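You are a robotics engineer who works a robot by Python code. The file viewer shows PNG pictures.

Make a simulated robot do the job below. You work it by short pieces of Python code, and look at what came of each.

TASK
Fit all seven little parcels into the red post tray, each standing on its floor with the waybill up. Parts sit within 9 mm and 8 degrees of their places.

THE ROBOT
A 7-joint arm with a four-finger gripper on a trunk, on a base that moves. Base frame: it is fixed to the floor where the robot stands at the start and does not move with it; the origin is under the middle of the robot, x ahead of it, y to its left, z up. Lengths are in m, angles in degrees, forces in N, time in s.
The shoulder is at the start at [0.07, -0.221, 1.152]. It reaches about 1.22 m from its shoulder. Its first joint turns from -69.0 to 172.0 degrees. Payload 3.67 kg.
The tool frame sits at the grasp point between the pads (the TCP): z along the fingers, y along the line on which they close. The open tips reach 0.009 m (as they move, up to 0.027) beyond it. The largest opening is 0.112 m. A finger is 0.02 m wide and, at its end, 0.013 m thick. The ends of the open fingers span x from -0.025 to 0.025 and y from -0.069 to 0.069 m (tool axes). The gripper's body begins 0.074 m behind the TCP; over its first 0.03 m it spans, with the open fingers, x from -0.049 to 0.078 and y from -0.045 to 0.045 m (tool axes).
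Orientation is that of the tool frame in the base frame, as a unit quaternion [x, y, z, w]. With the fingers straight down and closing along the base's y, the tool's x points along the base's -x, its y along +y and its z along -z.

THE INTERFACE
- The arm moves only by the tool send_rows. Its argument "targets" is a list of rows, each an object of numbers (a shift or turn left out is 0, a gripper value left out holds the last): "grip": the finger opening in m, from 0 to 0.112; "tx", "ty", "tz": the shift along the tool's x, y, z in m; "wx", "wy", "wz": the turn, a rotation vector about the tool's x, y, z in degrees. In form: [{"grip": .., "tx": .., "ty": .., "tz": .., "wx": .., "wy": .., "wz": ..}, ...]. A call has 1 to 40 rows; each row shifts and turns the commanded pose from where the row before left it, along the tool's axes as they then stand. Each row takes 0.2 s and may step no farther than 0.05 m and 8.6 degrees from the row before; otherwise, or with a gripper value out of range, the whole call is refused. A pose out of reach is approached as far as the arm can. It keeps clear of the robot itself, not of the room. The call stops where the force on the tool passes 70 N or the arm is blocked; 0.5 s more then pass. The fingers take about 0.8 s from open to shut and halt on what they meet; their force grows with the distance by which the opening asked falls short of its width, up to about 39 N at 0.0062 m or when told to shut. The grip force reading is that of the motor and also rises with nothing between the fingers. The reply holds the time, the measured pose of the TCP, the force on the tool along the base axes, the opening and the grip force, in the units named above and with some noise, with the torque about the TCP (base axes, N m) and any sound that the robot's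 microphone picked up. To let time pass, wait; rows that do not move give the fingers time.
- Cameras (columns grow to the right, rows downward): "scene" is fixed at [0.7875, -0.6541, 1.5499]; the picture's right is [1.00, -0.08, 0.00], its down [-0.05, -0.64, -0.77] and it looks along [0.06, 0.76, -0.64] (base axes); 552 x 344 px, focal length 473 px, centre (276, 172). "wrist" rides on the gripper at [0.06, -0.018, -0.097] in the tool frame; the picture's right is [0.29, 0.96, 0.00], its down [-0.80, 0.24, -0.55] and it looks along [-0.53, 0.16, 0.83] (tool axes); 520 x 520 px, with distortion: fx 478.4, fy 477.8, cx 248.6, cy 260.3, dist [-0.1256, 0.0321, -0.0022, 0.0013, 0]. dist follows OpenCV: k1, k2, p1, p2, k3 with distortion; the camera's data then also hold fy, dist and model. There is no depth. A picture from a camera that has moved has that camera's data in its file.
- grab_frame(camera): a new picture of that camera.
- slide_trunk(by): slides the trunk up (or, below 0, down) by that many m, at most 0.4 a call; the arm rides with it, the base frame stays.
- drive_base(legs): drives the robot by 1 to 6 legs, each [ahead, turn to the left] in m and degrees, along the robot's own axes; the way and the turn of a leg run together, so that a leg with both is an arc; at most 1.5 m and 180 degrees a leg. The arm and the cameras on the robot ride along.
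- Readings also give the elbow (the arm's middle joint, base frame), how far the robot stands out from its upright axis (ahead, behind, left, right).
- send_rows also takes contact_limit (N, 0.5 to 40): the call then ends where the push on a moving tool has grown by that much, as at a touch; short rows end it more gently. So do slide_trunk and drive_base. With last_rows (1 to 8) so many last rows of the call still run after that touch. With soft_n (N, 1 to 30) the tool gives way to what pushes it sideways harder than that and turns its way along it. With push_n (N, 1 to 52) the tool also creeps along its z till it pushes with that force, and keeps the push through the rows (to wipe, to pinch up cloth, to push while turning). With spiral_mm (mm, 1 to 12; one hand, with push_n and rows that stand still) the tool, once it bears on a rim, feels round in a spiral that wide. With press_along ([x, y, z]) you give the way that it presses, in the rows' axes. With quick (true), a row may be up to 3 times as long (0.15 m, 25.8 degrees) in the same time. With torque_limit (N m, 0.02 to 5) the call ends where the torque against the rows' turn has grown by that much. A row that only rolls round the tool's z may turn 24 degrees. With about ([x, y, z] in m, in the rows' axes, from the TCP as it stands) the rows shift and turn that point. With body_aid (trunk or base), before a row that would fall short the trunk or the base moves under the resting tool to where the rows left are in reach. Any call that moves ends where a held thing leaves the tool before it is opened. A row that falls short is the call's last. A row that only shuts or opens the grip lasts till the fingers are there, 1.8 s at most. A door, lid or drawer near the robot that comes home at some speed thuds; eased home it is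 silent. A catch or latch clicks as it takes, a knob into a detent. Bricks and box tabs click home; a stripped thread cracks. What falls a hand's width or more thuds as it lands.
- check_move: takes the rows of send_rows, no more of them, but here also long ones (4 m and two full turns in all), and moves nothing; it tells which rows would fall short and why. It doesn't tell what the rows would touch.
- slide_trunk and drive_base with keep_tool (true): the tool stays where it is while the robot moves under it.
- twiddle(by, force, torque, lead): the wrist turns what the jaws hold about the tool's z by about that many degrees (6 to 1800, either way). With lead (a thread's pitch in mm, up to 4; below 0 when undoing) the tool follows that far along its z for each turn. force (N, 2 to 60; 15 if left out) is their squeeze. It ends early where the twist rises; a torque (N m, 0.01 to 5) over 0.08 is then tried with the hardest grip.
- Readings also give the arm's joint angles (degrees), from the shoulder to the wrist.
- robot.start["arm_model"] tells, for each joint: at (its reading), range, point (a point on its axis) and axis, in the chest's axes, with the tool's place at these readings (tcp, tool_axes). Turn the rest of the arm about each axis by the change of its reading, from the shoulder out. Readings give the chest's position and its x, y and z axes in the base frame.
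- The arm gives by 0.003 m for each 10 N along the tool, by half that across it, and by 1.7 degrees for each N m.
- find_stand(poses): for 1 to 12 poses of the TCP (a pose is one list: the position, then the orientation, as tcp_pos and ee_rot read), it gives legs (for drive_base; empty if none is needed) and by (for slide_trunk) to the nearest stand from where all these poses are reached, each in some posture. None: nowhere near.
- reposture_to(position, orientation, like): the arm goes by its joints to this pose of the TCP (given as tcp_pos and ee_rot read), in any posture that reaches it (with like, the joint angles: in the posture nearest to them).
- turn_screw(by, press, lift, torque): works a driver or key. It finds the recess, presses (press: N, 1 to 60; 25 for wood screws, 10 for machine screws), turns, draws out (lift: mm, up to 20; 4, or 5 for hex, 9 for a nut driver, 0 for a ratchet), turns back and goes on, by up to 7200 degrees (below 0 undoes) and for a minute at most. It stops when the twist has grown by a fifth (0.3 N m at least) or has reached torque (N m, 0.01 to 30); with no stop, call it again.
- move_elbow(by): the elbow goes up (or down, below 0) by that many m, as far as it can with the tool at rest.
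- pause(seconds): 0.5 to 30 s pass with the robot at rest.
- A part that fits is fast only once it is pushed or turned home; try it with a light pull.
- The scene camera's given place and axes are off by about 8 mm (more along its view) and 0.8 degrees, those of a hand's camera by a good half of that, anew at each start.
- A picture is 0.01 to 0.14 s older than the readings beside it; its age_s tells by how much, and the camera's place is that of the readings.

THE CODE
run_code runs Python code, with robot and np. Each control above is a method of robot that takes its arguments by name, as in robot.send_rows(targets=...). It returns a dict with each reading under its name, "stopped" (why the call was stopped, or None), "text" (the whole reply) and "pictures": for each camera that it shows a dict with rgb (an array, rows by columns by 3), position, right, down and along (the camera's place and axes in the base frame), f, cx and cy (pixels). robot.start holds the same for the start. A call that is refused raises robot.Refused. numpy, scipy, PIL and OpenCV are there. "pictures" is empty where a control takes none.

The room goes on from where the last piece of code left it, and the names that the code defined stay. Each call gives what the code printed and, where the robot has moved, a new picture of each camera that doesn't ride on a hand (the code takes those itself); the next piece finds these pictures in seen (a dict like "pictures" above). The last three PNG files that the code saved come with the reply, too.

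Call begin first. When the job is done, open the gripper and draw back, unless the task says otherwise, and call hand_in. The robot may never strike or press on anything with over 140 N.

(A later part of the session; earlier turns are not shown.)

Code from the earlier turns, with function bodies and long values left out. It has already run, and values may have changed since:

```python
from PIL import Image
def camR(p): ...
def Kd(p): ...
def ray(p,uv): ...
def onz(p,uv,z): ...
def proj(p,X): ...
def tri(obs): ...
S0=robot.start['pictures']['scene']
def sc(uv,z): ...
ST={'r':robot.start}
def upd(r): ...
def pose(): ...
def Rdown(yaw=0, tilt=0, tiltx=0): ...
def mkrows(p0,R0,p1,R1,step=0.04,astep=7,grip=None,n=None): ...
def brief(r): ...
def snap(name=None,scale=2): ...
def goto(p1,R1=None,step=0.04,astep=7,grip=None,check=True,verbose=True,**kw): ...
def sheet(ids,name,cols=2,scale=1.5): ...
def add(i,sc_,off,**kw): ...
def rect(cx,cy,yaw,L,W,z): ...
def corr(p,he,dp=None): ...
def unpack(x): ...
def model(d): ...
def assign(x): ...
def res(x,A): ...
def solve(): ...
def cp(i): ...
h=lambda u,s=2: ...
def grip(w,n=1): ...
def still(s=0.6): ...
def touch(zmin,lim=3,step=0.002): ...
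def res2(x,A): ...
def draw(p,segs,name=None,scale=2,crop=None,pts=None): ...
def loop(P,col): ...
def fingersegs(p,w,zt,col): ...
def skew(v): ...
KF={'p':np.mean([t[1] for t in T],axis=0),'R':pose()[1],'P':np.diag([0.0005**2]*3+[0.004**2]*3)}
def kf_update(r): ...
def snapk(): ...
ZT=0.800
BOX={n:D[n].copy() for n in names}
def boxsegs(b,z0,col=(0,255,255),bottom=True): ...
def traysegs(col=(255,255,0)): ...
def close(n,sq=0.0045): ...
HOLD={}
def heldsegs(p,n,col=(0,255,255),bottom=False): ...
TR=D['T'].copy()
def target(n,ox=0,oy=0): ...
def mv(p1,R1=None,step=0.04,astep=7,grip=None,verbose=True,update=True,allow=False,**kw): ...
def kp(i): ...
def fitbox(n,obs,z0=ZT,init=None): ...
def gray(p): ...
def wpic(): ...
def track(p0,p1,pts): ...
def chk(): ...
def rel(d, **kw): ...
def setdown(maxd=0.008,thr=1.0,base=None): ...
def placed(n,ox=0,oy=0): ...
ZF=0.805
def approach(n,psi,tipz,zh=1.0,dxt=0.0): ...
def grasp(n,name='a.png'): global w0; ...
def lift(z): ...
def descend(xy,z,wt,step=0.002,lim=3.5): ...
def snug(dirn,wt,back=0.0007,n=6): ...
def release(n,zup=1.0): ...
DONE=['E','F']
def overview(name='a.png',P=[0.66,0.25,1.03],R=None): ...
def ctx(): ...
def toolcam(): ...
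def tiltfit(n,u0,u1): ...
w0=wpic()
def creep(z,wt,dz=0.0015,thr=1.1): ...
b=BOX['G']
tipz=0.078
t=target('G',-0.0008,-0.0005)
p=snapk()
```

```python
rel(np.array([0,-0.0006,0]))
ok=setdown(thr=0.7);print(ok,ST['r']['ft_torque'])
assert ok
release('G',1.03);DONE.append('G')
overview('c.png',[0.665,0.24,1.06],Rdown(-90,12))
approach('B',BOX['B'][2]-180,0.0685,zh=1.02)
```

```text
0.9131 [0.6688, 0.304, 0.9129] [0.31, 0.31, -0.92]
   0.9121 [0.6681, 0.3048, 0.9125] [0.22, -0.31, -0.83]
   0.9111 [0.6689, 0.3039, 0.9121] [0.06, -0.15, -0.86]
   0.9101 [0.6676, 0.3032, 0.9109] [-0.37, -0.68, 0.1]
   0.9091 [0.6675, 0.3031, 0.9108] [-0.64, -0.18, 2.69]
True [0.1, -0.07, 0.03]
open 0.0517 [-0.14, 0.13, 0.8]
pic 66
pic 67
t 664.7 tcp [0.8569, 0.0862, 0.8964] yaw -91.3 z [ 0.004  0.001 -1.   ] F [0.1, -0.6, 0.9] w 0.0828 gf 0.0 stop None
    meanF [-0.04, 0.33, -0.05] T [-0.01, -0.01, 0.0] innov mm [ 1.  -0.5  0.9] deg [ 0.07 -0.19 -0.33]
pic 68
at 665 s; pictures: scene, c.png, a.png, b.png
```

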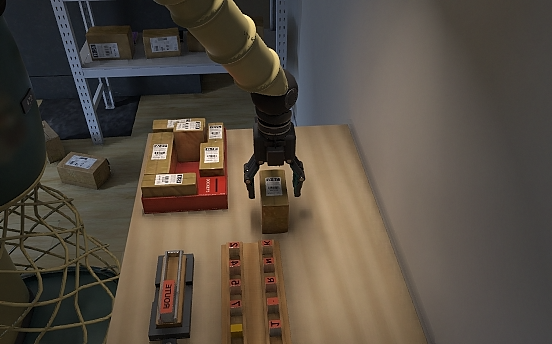

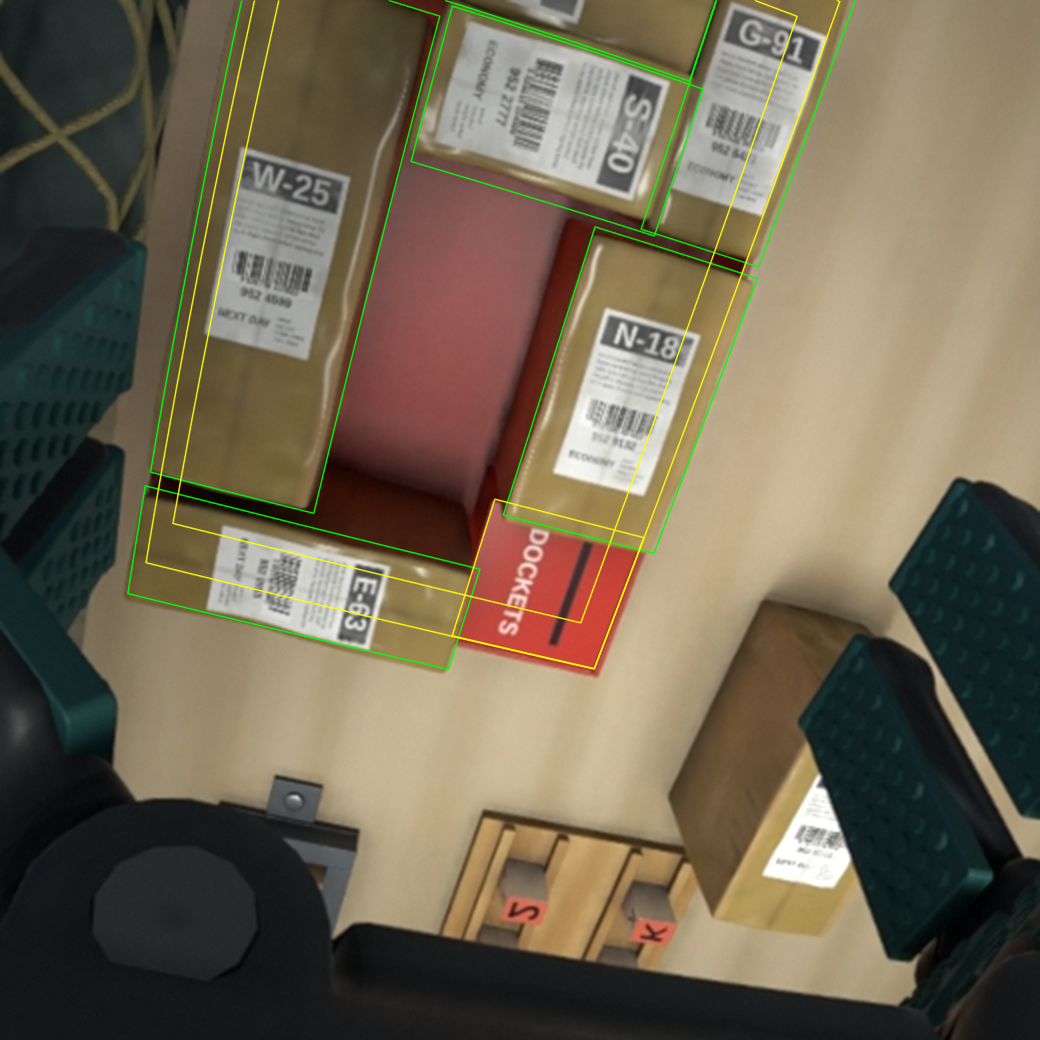

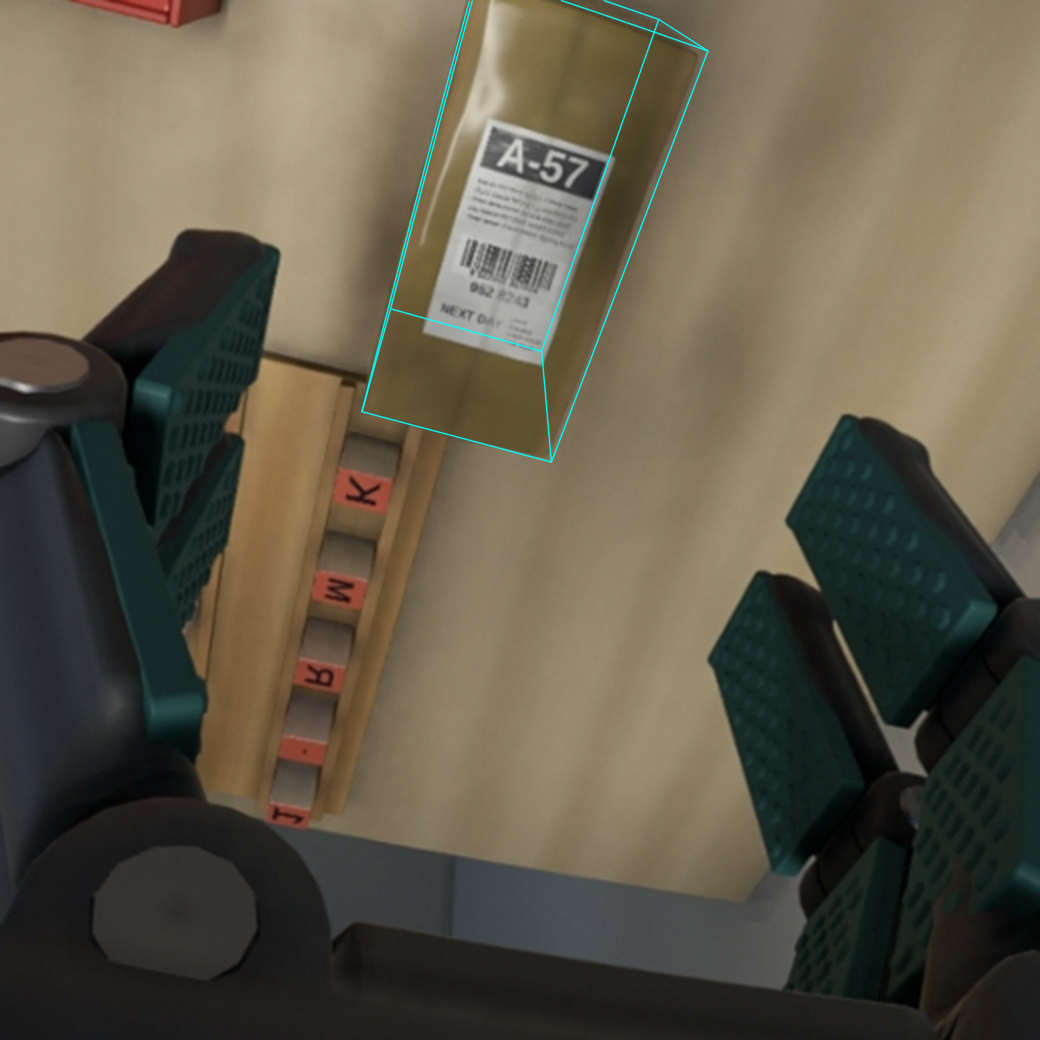

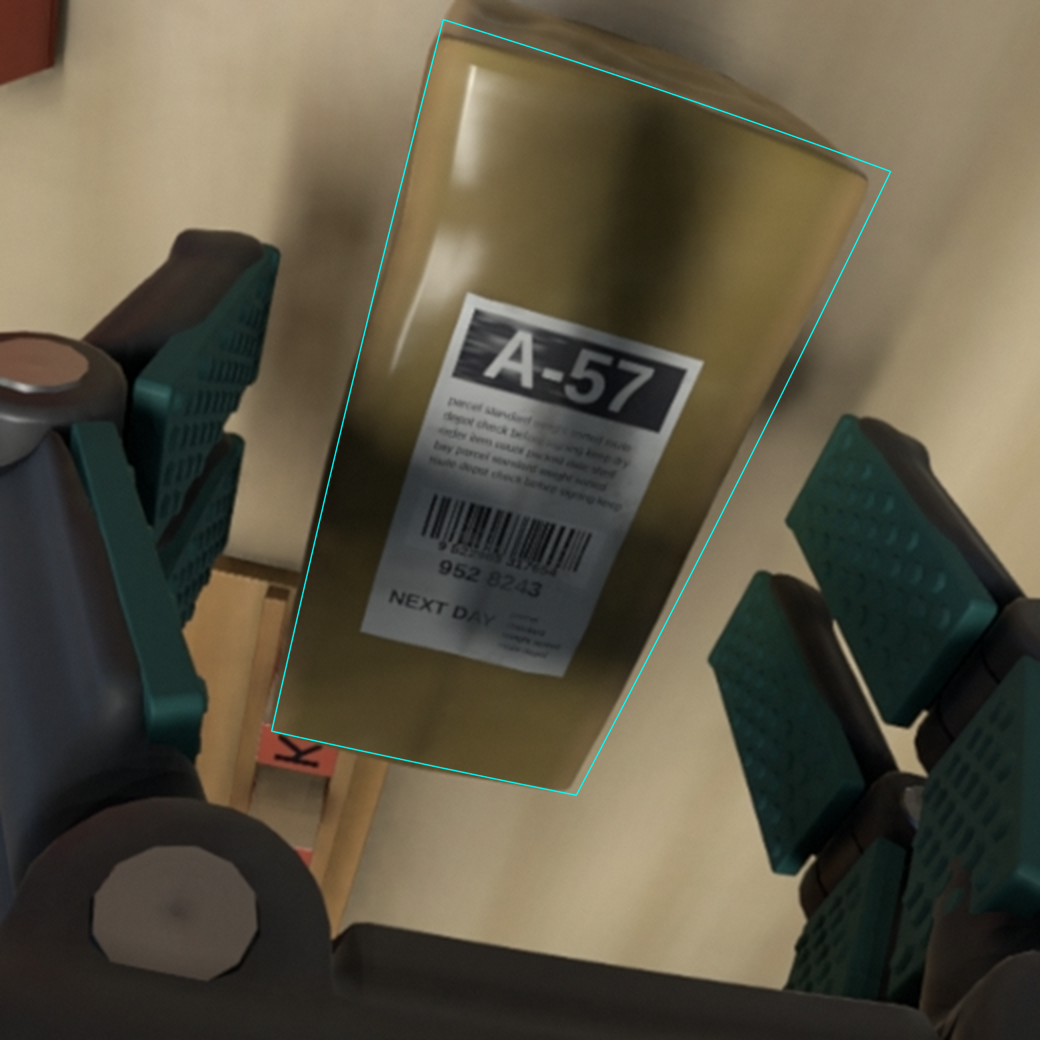

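```python
LP=[(258,175),(315,195),(212,301)]
HOLD['B'][0]=-0.0003
rel(np.array([-0.0008,0,-0.0005]));HOLD['B'][3]-=0.0005
grasp('B')
P0=KF['p'].copy()
for d in ([0.02,0.03,0],[0,0.06,0.01],[0,0.1,0.0]):
    mv(P0+d,step=0.03,verbose=False);chk()
assert np.abs(track(w0,wpic(),LP)).max()<1
lift(0.992)
t=target('B',-0.001,0.0008)
mv([t[0],t[1]-0.012,0.992],Rdown(-90+TR[2]),step=0.012,astep=5);chk()
p=snapk();draw(p,heldsegs(p,'B',bottom=True)+ctx(),'b.png')
```

```text
closed 0.0576 22.6 [0.5, -0.9, 1.0]
0.0576 22.7 [0.12, 0.22, -1.62] [-0.01, -0.01, 0.0] [ 0. -0. -0.  0. -0.  0.]
pic 69
   hold 0.0576 22.7 [-0.  -0.   0.1 -0.1  0.   0. ]
   hold 0.0576 22.8 [ 0.  -0.   0.1 -0.1 -0.   0. ]
   hold 0.0576 22.2 [ 0. -0. -0. -0.  0. -0.]
   hold 0.0576 23.0 [ 0. -0.  0. -0.  0. -0.]
   hold 0.0576 23.2 [ 0. -0.  0. -0.  0.  0.]
t 685.5 tcp [0.6598, 0.2081, 0.9912] yaw -90.3 z [ 0.001  0.004 -1.   ] F [0.0, 0.1, -0.6] w 0.0576 gf 23.0 stop None
    meanF [-0.21, 0.04, -1.64] T [-0.03, -0.01, 0.0] innov mm [-0.5  0.3 -0.8] deg [ 0.24 -0.08 -0.39]
   hold 0.0576 23.0 [-0.   0.  -0.1  0.1  0.   0. ]
pic 70
at 685 s; pictures: scene, a.png, b.png
```

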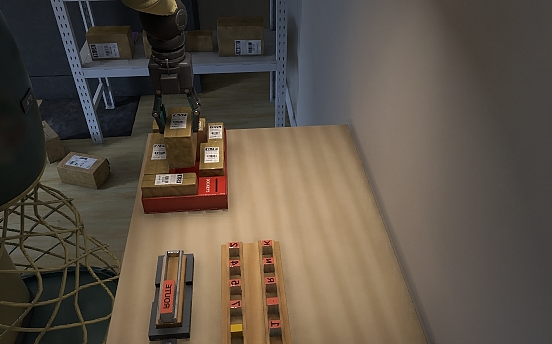

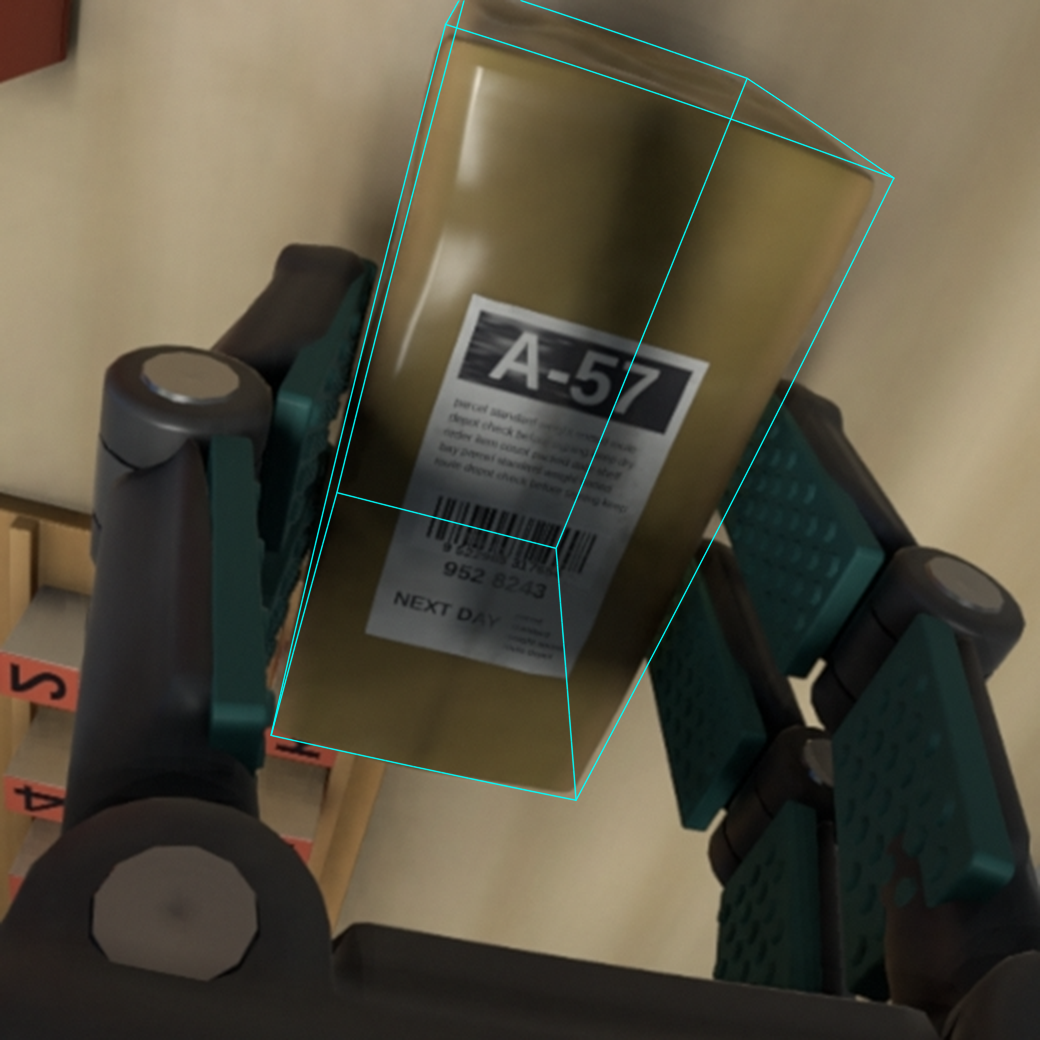

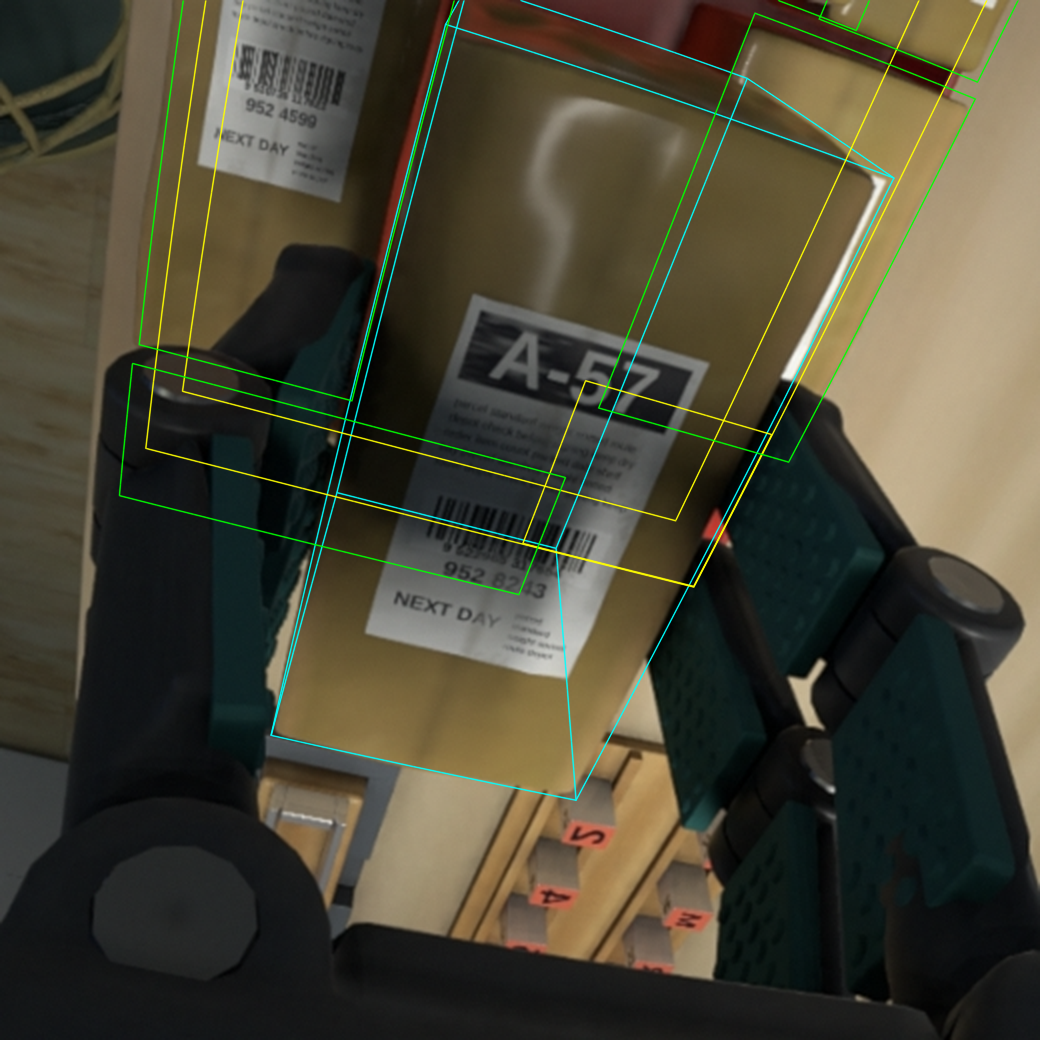

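```python
mv([t[0],t[1],0.990],step=0.002,contact_limit=3.5)
descend(t,0.974,1.6,step=0.003);chk()
p=snapk();draw(p,heldsegs(p,'B',bottom=True)+ctx(),'a.png')
creep(0.957,1.6,dz=0.0015);chk()
descend(t,0.944,1.6,step=0.002)
creep(0.936,1.6,dz=0.0012);chk()
descend(t,0.904,1.6,step=0.003);chk()
p=snapk();draw(p,heldsegs(p,'B')+ctx(),'b.png')
```

```text
t 687.8 tcp [0.6591, 0.2194, 0.9895] yaw -90.3 z [ 0.001  0.004 -1.   ] F [0.5, 0.3, -1.0] w 0.0576 gf 23.0 stop None
    meanF [0.59, -0.26, -1.88] T [-0.02, -0.02, 0.02] innov mm [-1.2 -0.4 -0.5] deg [ 0.23 -0.07 -0.36]
t 690.0 tcp [0.6601, 0.2201, 0.9739] yaw -90.3 z [ 0.001  0.004 -1.   ] F [0.3, 0.1, -2.1] w 0.0576 gf 23.1 stop None
    meanF [0.17, -0.09, -1.58] T [0.01, 0.03, 0.02] innov mm [-0.2  0.3 -0.1] deg [ 0.21 -0.06 -0.34]
   hold 0.0576 23.1 [-0.   0.  -0.   0.1  0.   0. ]
pic 71
   creep 0.9725 [-0.2 -0.1 -0.3] [0.02, 0.02, 0.03]
   creep 0.971 [-0.   0.1 -0.1] [-0.02, 0.01, 0.01]
   creep 0.9695 [-0.2  0.1  0.2] [0.01, 0.02, 0.04]
   creep 0.968 [-0.3  0.1 -0.1] [0.03, 0.01, 0.02]
   creep 0.9665 [-0.2  0.3 -0. ] [0.0, -0.04, 0.02]
   creep 0.965 [ 0.1 -0.1  0.2] [0.01, 0.0, 0.0]
   creep 0.9635 [-0.  0.  0.] [0.01, 0.01, 0.01]
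   creep 0.962 [-0.2 -0.3 -0.1] [0.01, -0.01, -0.02]
   creep 0.9605 [-0.1 -0.1  0.3] [-0.02, -0.03, -0.02]
   creep 0.959 [ 0.  -0.3  0.1] [-0.03, 0.0, -0.01]
   creep 0.9575 [0.1 0.1 0.2] [0.01, 0.02, 0.01]
   creep 0.957 [0.1 0.  0.2] [-0.01, -0.01, -0.01]
   hold 0.0576 22.7 [-0.   0.  -0.   0.1  0.  -0. ]
t 711.0 tcp [0.6595, 0.2204, 0.943] yaw -90.3 z [ 0.001  0.004 -1.   ] F [0.3, -0.2, -1.4] w 0.0576 gf 22.6 stop None
    meanF [0.15, 0.02, -1.96] T [-0.03, -0.02, 0.0] innov mm [-0.8  0.6 -1. ] deg [ 0.19 -0.05 -0.32]
   creep 0.9426 [-0.2 -0.1 -0.1] [-0.01, 0.0, 0.02]
   creep 0.9414 [-0.   0.   0.1] [-0.02, 0.01, 0.01]
   creep 0.9402 [0.1 0.2 0. ] [0.0, -0.02, -0.04]
   creep 0.939 [0.2 0.3 0. ] [-0.01, 0.0, -0.02]
   creep 0.9378 [-0.2 -0.1 -0.2] [0.0, 0.0, -0.02]
   creep 0.9366 [ 0.  -0.1  0.2] [0.0, -0.02, -0.03]
   creep 0.936 [-0.2 -0.1 -0.3] [0.01, -0.02, 0.01]
   hold 0.0576 22.8 [-0.   0.  -0.   0.1  0.   0. ]
t 724.8 tcp [0.6593, 0.2201, 0.9026] yaw -90.3 z [ 0.001  0.004 -1.   ] F [-0.9, -0.2, -1.0] w 0.0576 gf 23.2 stop None
    meanF [0.25, 0.2, -1.49] T [0.03, -0.01, 0.01] innov mm [-1.   0.3 -1.4] deg [ 0.18 -0.04 -0.3 ]
   hold 0.0576 23.2 [-0.   0.  -0.1  0.1  0.   0. ]
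pic 72
at 725 s; pictures: scene, a.png, b.png
```

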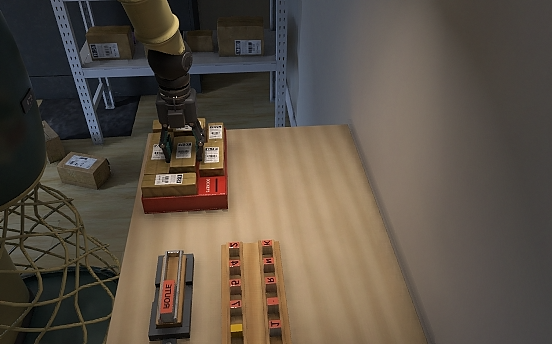

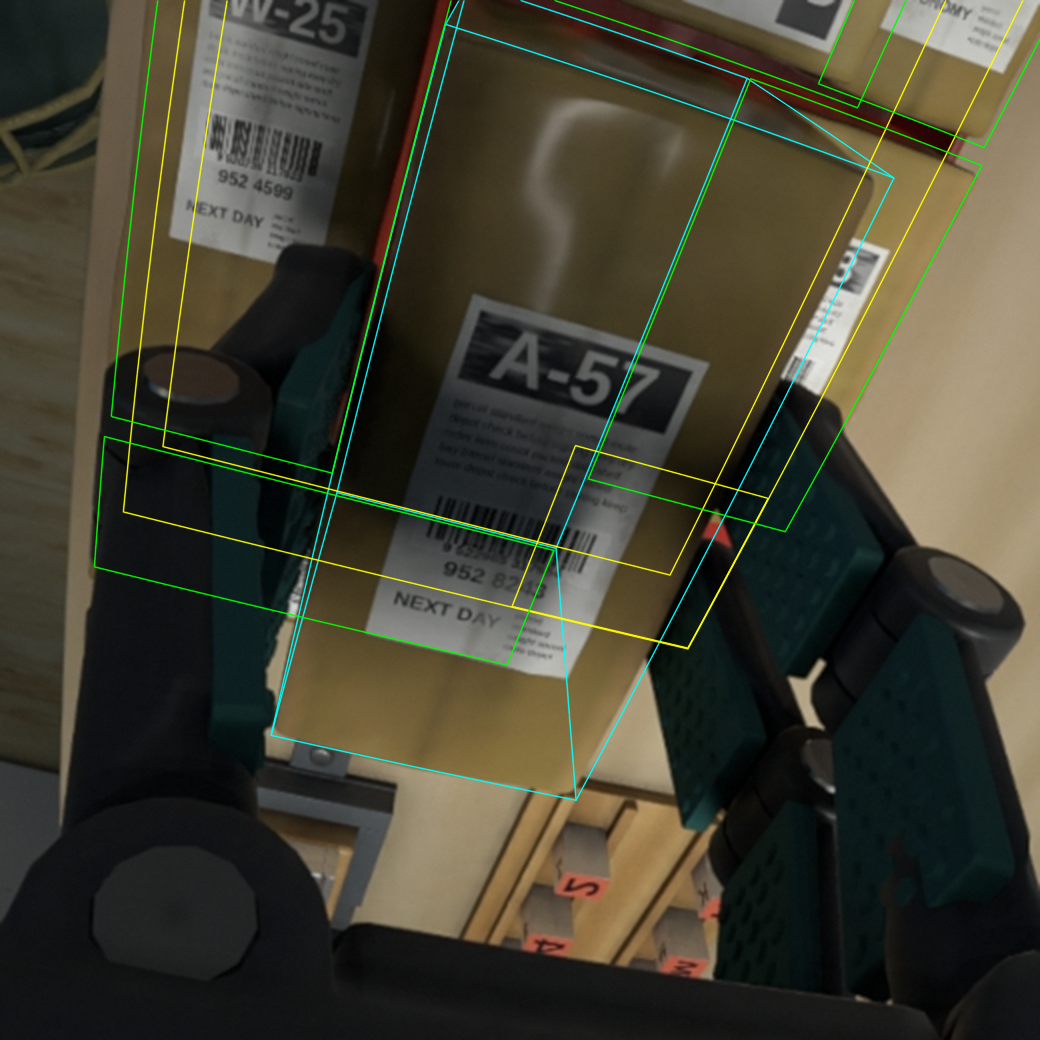

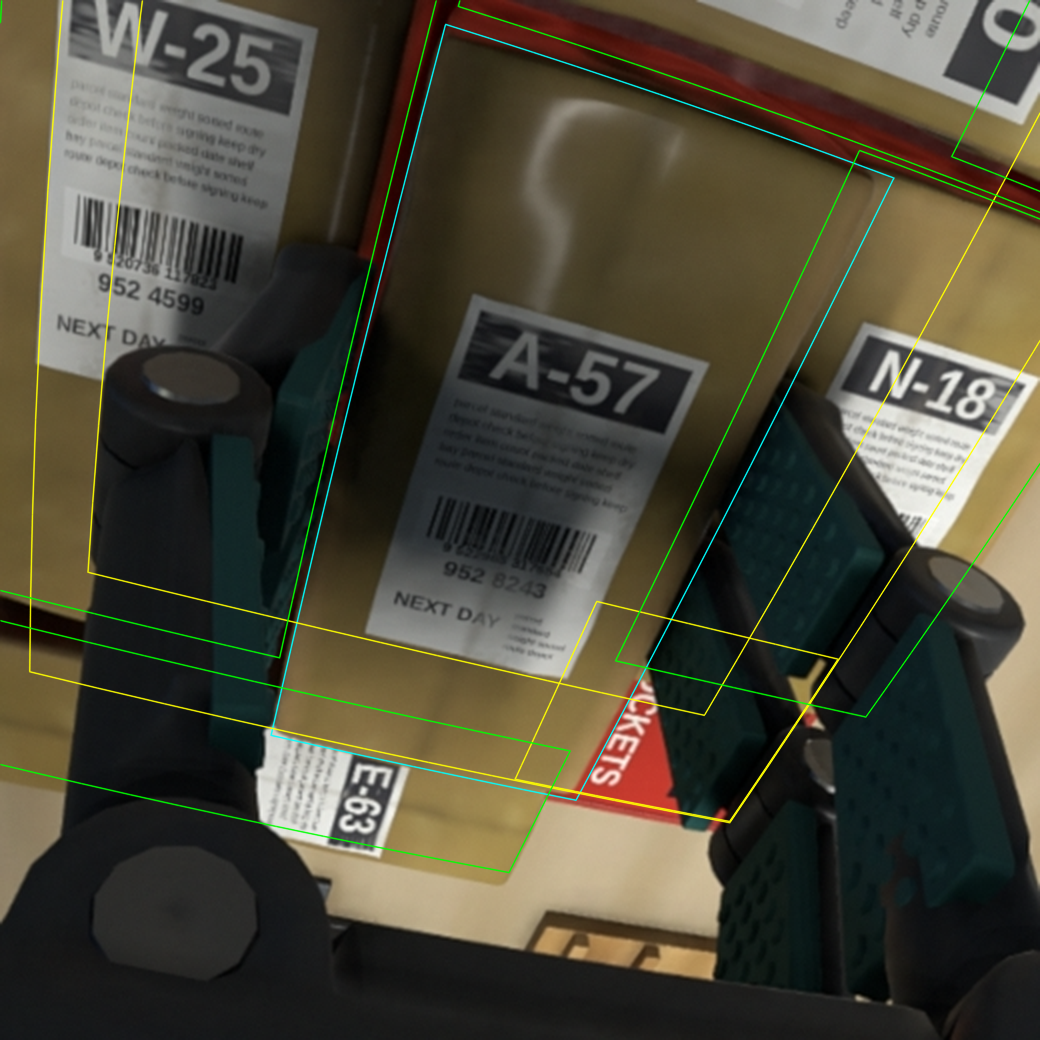

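```python
ok=setdown(thr=0.7);print(ok,ST['r']['ft_torque'])
assert ok
release('B',1.04);DONE.append('B')
overview('a.png',[0.655,0.27,1.12],Rdown(-90,14))
overview('b.png',[0.64,0.215,1.10],Rdown(0,15))
mv([0.80,0.22,1.06],Rdown(0,40),verbose=False)
p=snapk();draw(p,[],'c.png')
```

```text
0.9028 [0.6595, 0.2189, 0.9025] [-0.09, -0.12, -1.43]
   0.9018 [0.66, 0.2178, 0.9013] [0.01, 0.75, -0.5]
   0.9008 [0.6598, 0.2184, 0.9012] [1.84, -0.12, 3.05]
True [-0.06, 0.07, 0.03]
open 0.0669 [-0.04, -0.07, 0.24]
pic 73
pic 74
pic 75
at 746 s; pictures: scene, a.png, b.png, c.png
```

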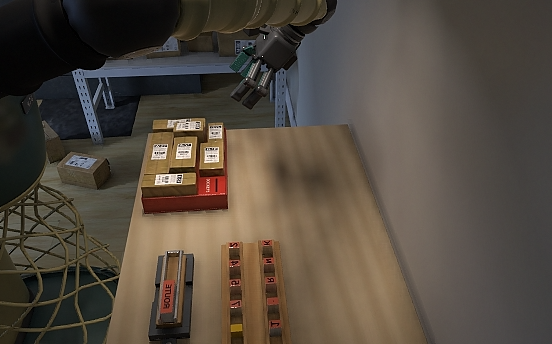

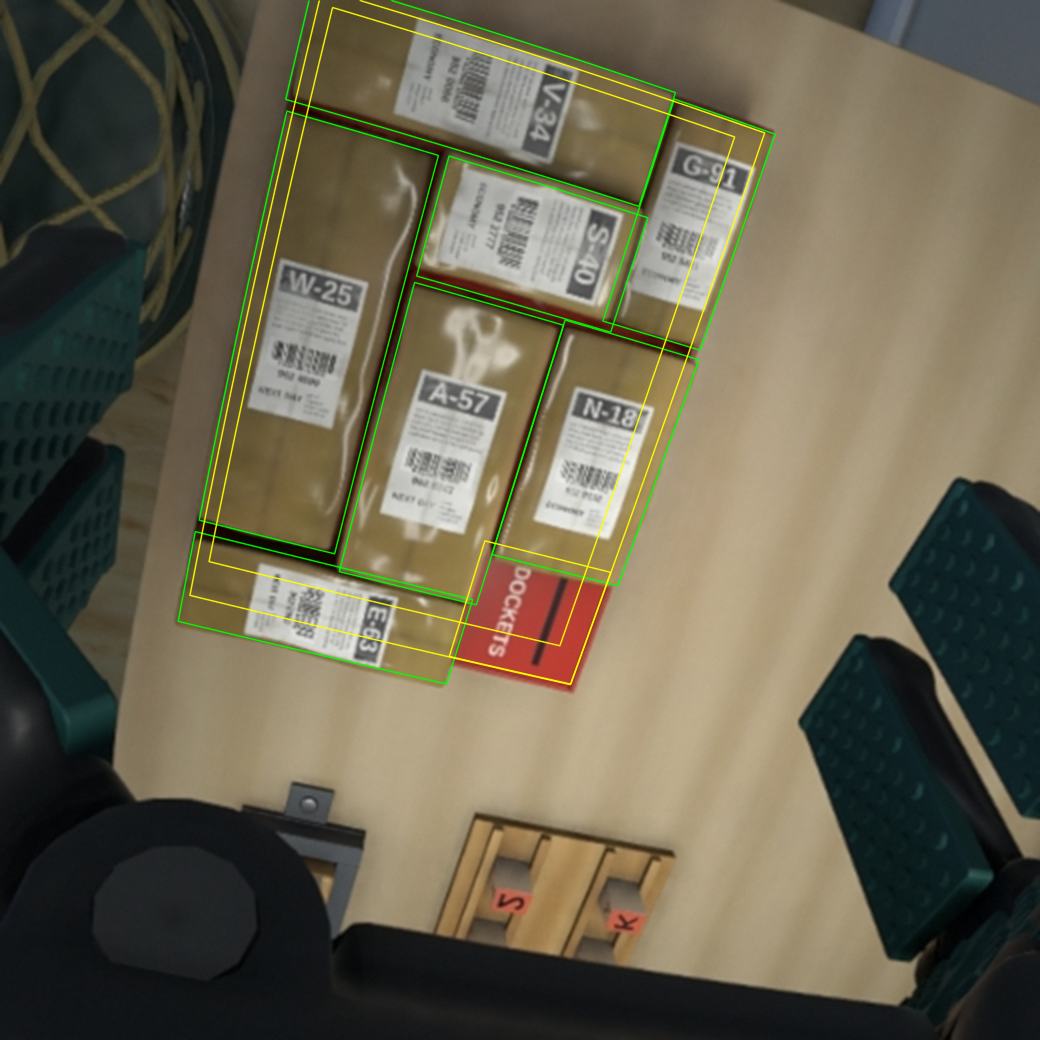

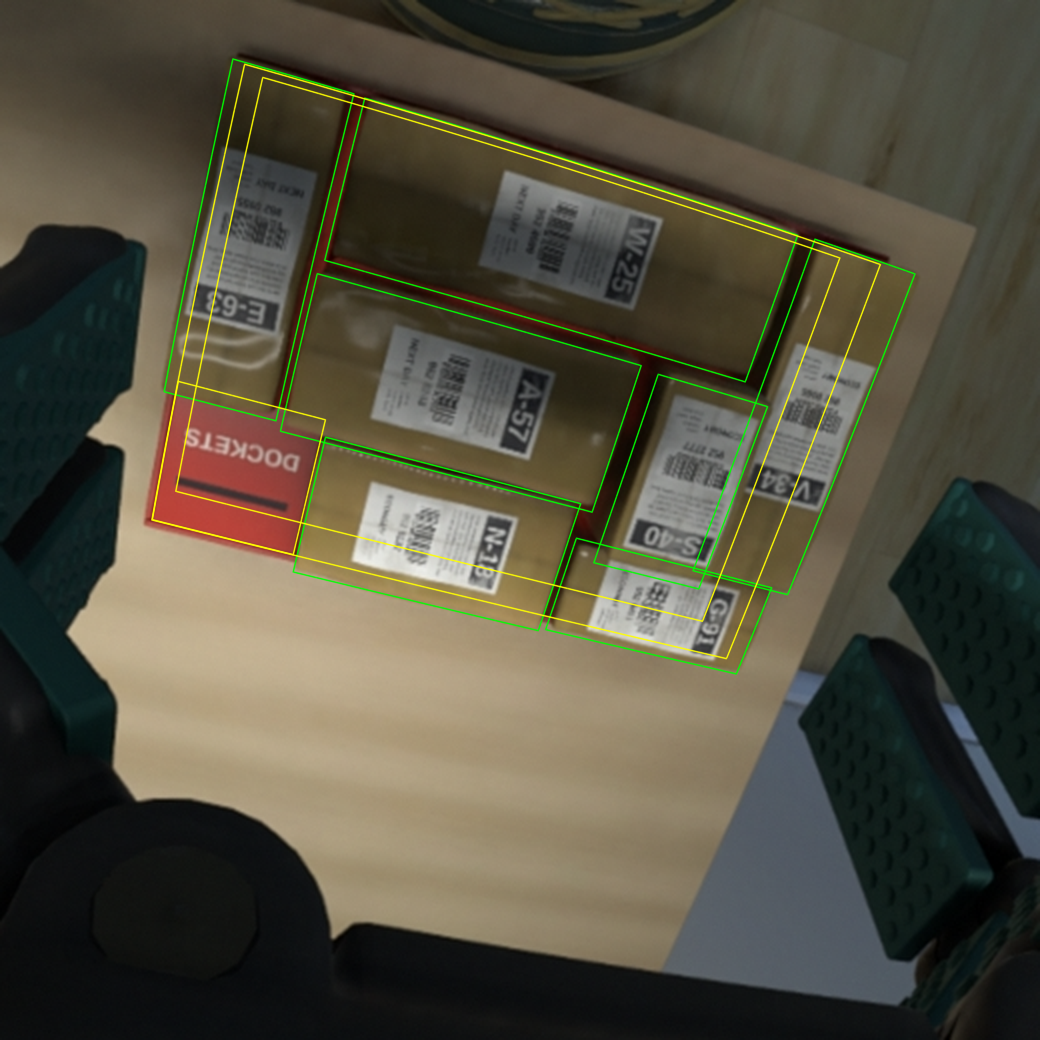

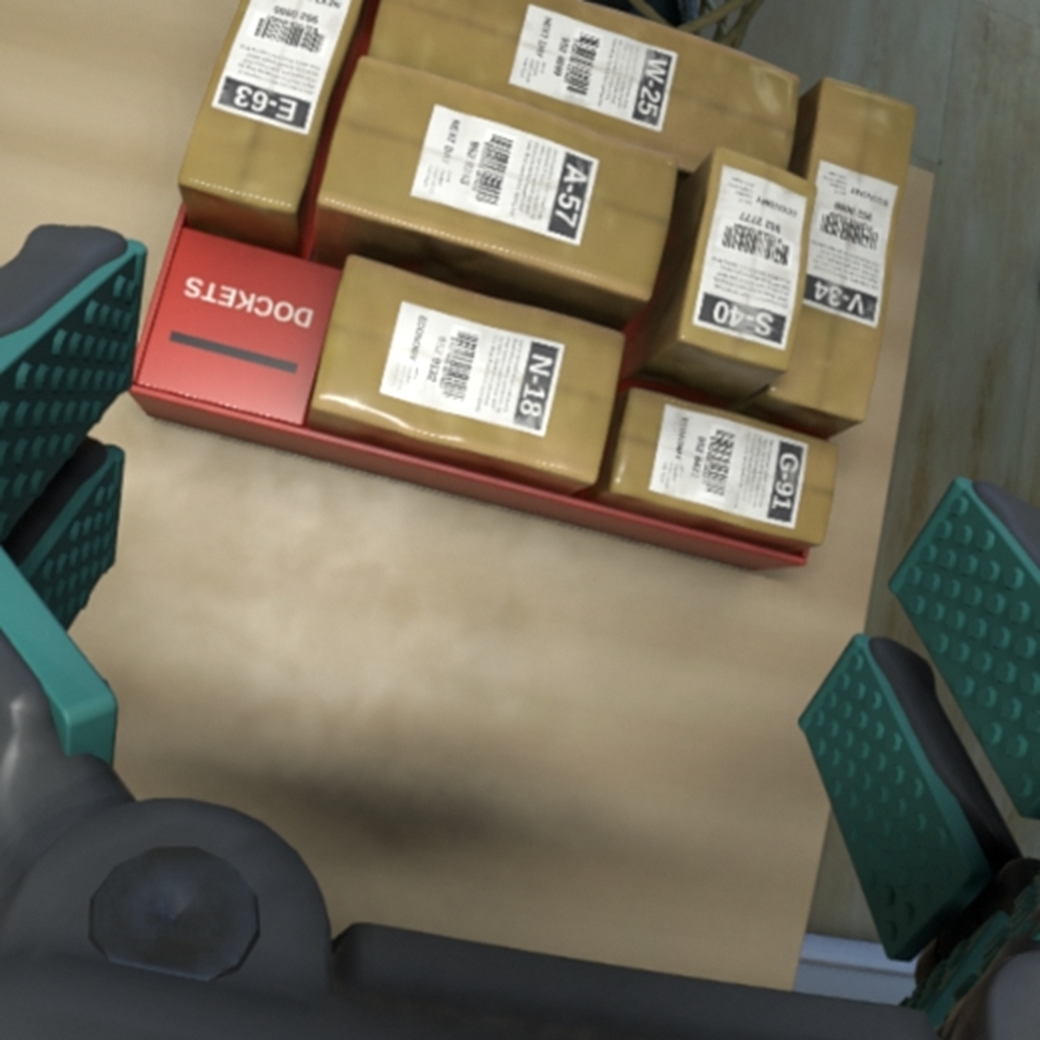

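```python
draw(p,sum([boxsegs(placed(n),ZF,(0,255,0),False) for n in DONE],[]),'a.png')
mv([0.74,0.0,1.15],Rdown(0),verbose=True)
s=robot.grab_frame(camera='scene')['pictures']['scene']
im=np.hstack([S0['rgb'][100:,100:450],s['rgb'][100:,100:450]])
Image.fromarray(im).resize((im.shape[1]*3,im.shape[0]*3),Image.LANCZOS).save('b.png')
```

```text
t 747.9 tcp [0.7401, 0.0001, 1.1496] yaw -0.0 z [ 0.    -0.004 -1.   ] F [0.5, 0.1, -0.3] w 0.1121 gf 0.0 stop None
    meanF [0.04, -0.38, -0.13] T [-0.02, 0.03, -0.02] innov mm [ 0.1  0.1 -0.4] deg [-0.23  0.    0.  ]
at 748 s; pictures: scene, a.png
```

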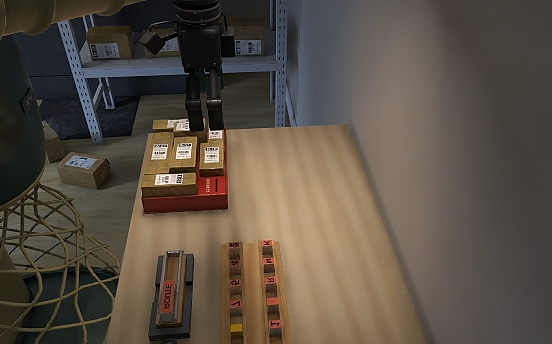

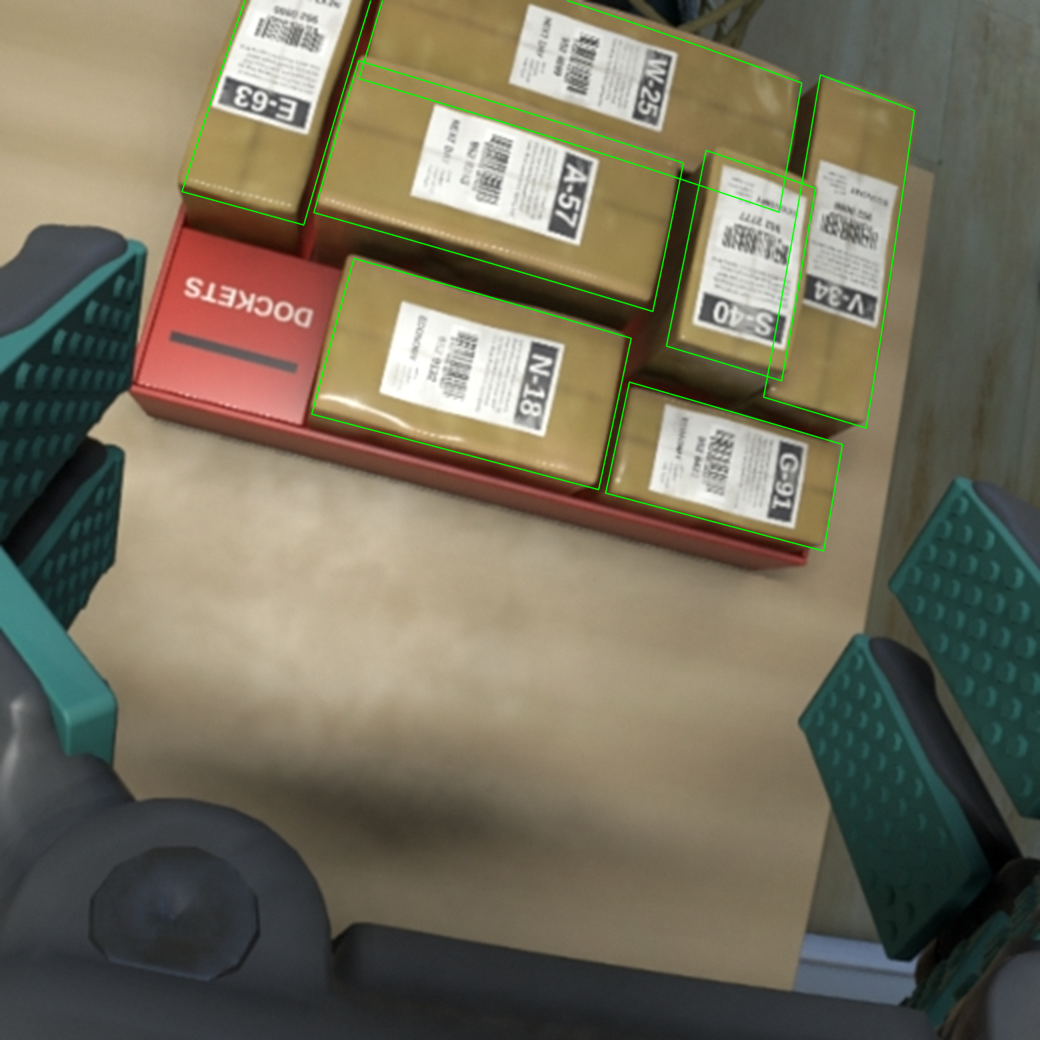

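Request:
hand_in()

```text
Handed in.
```

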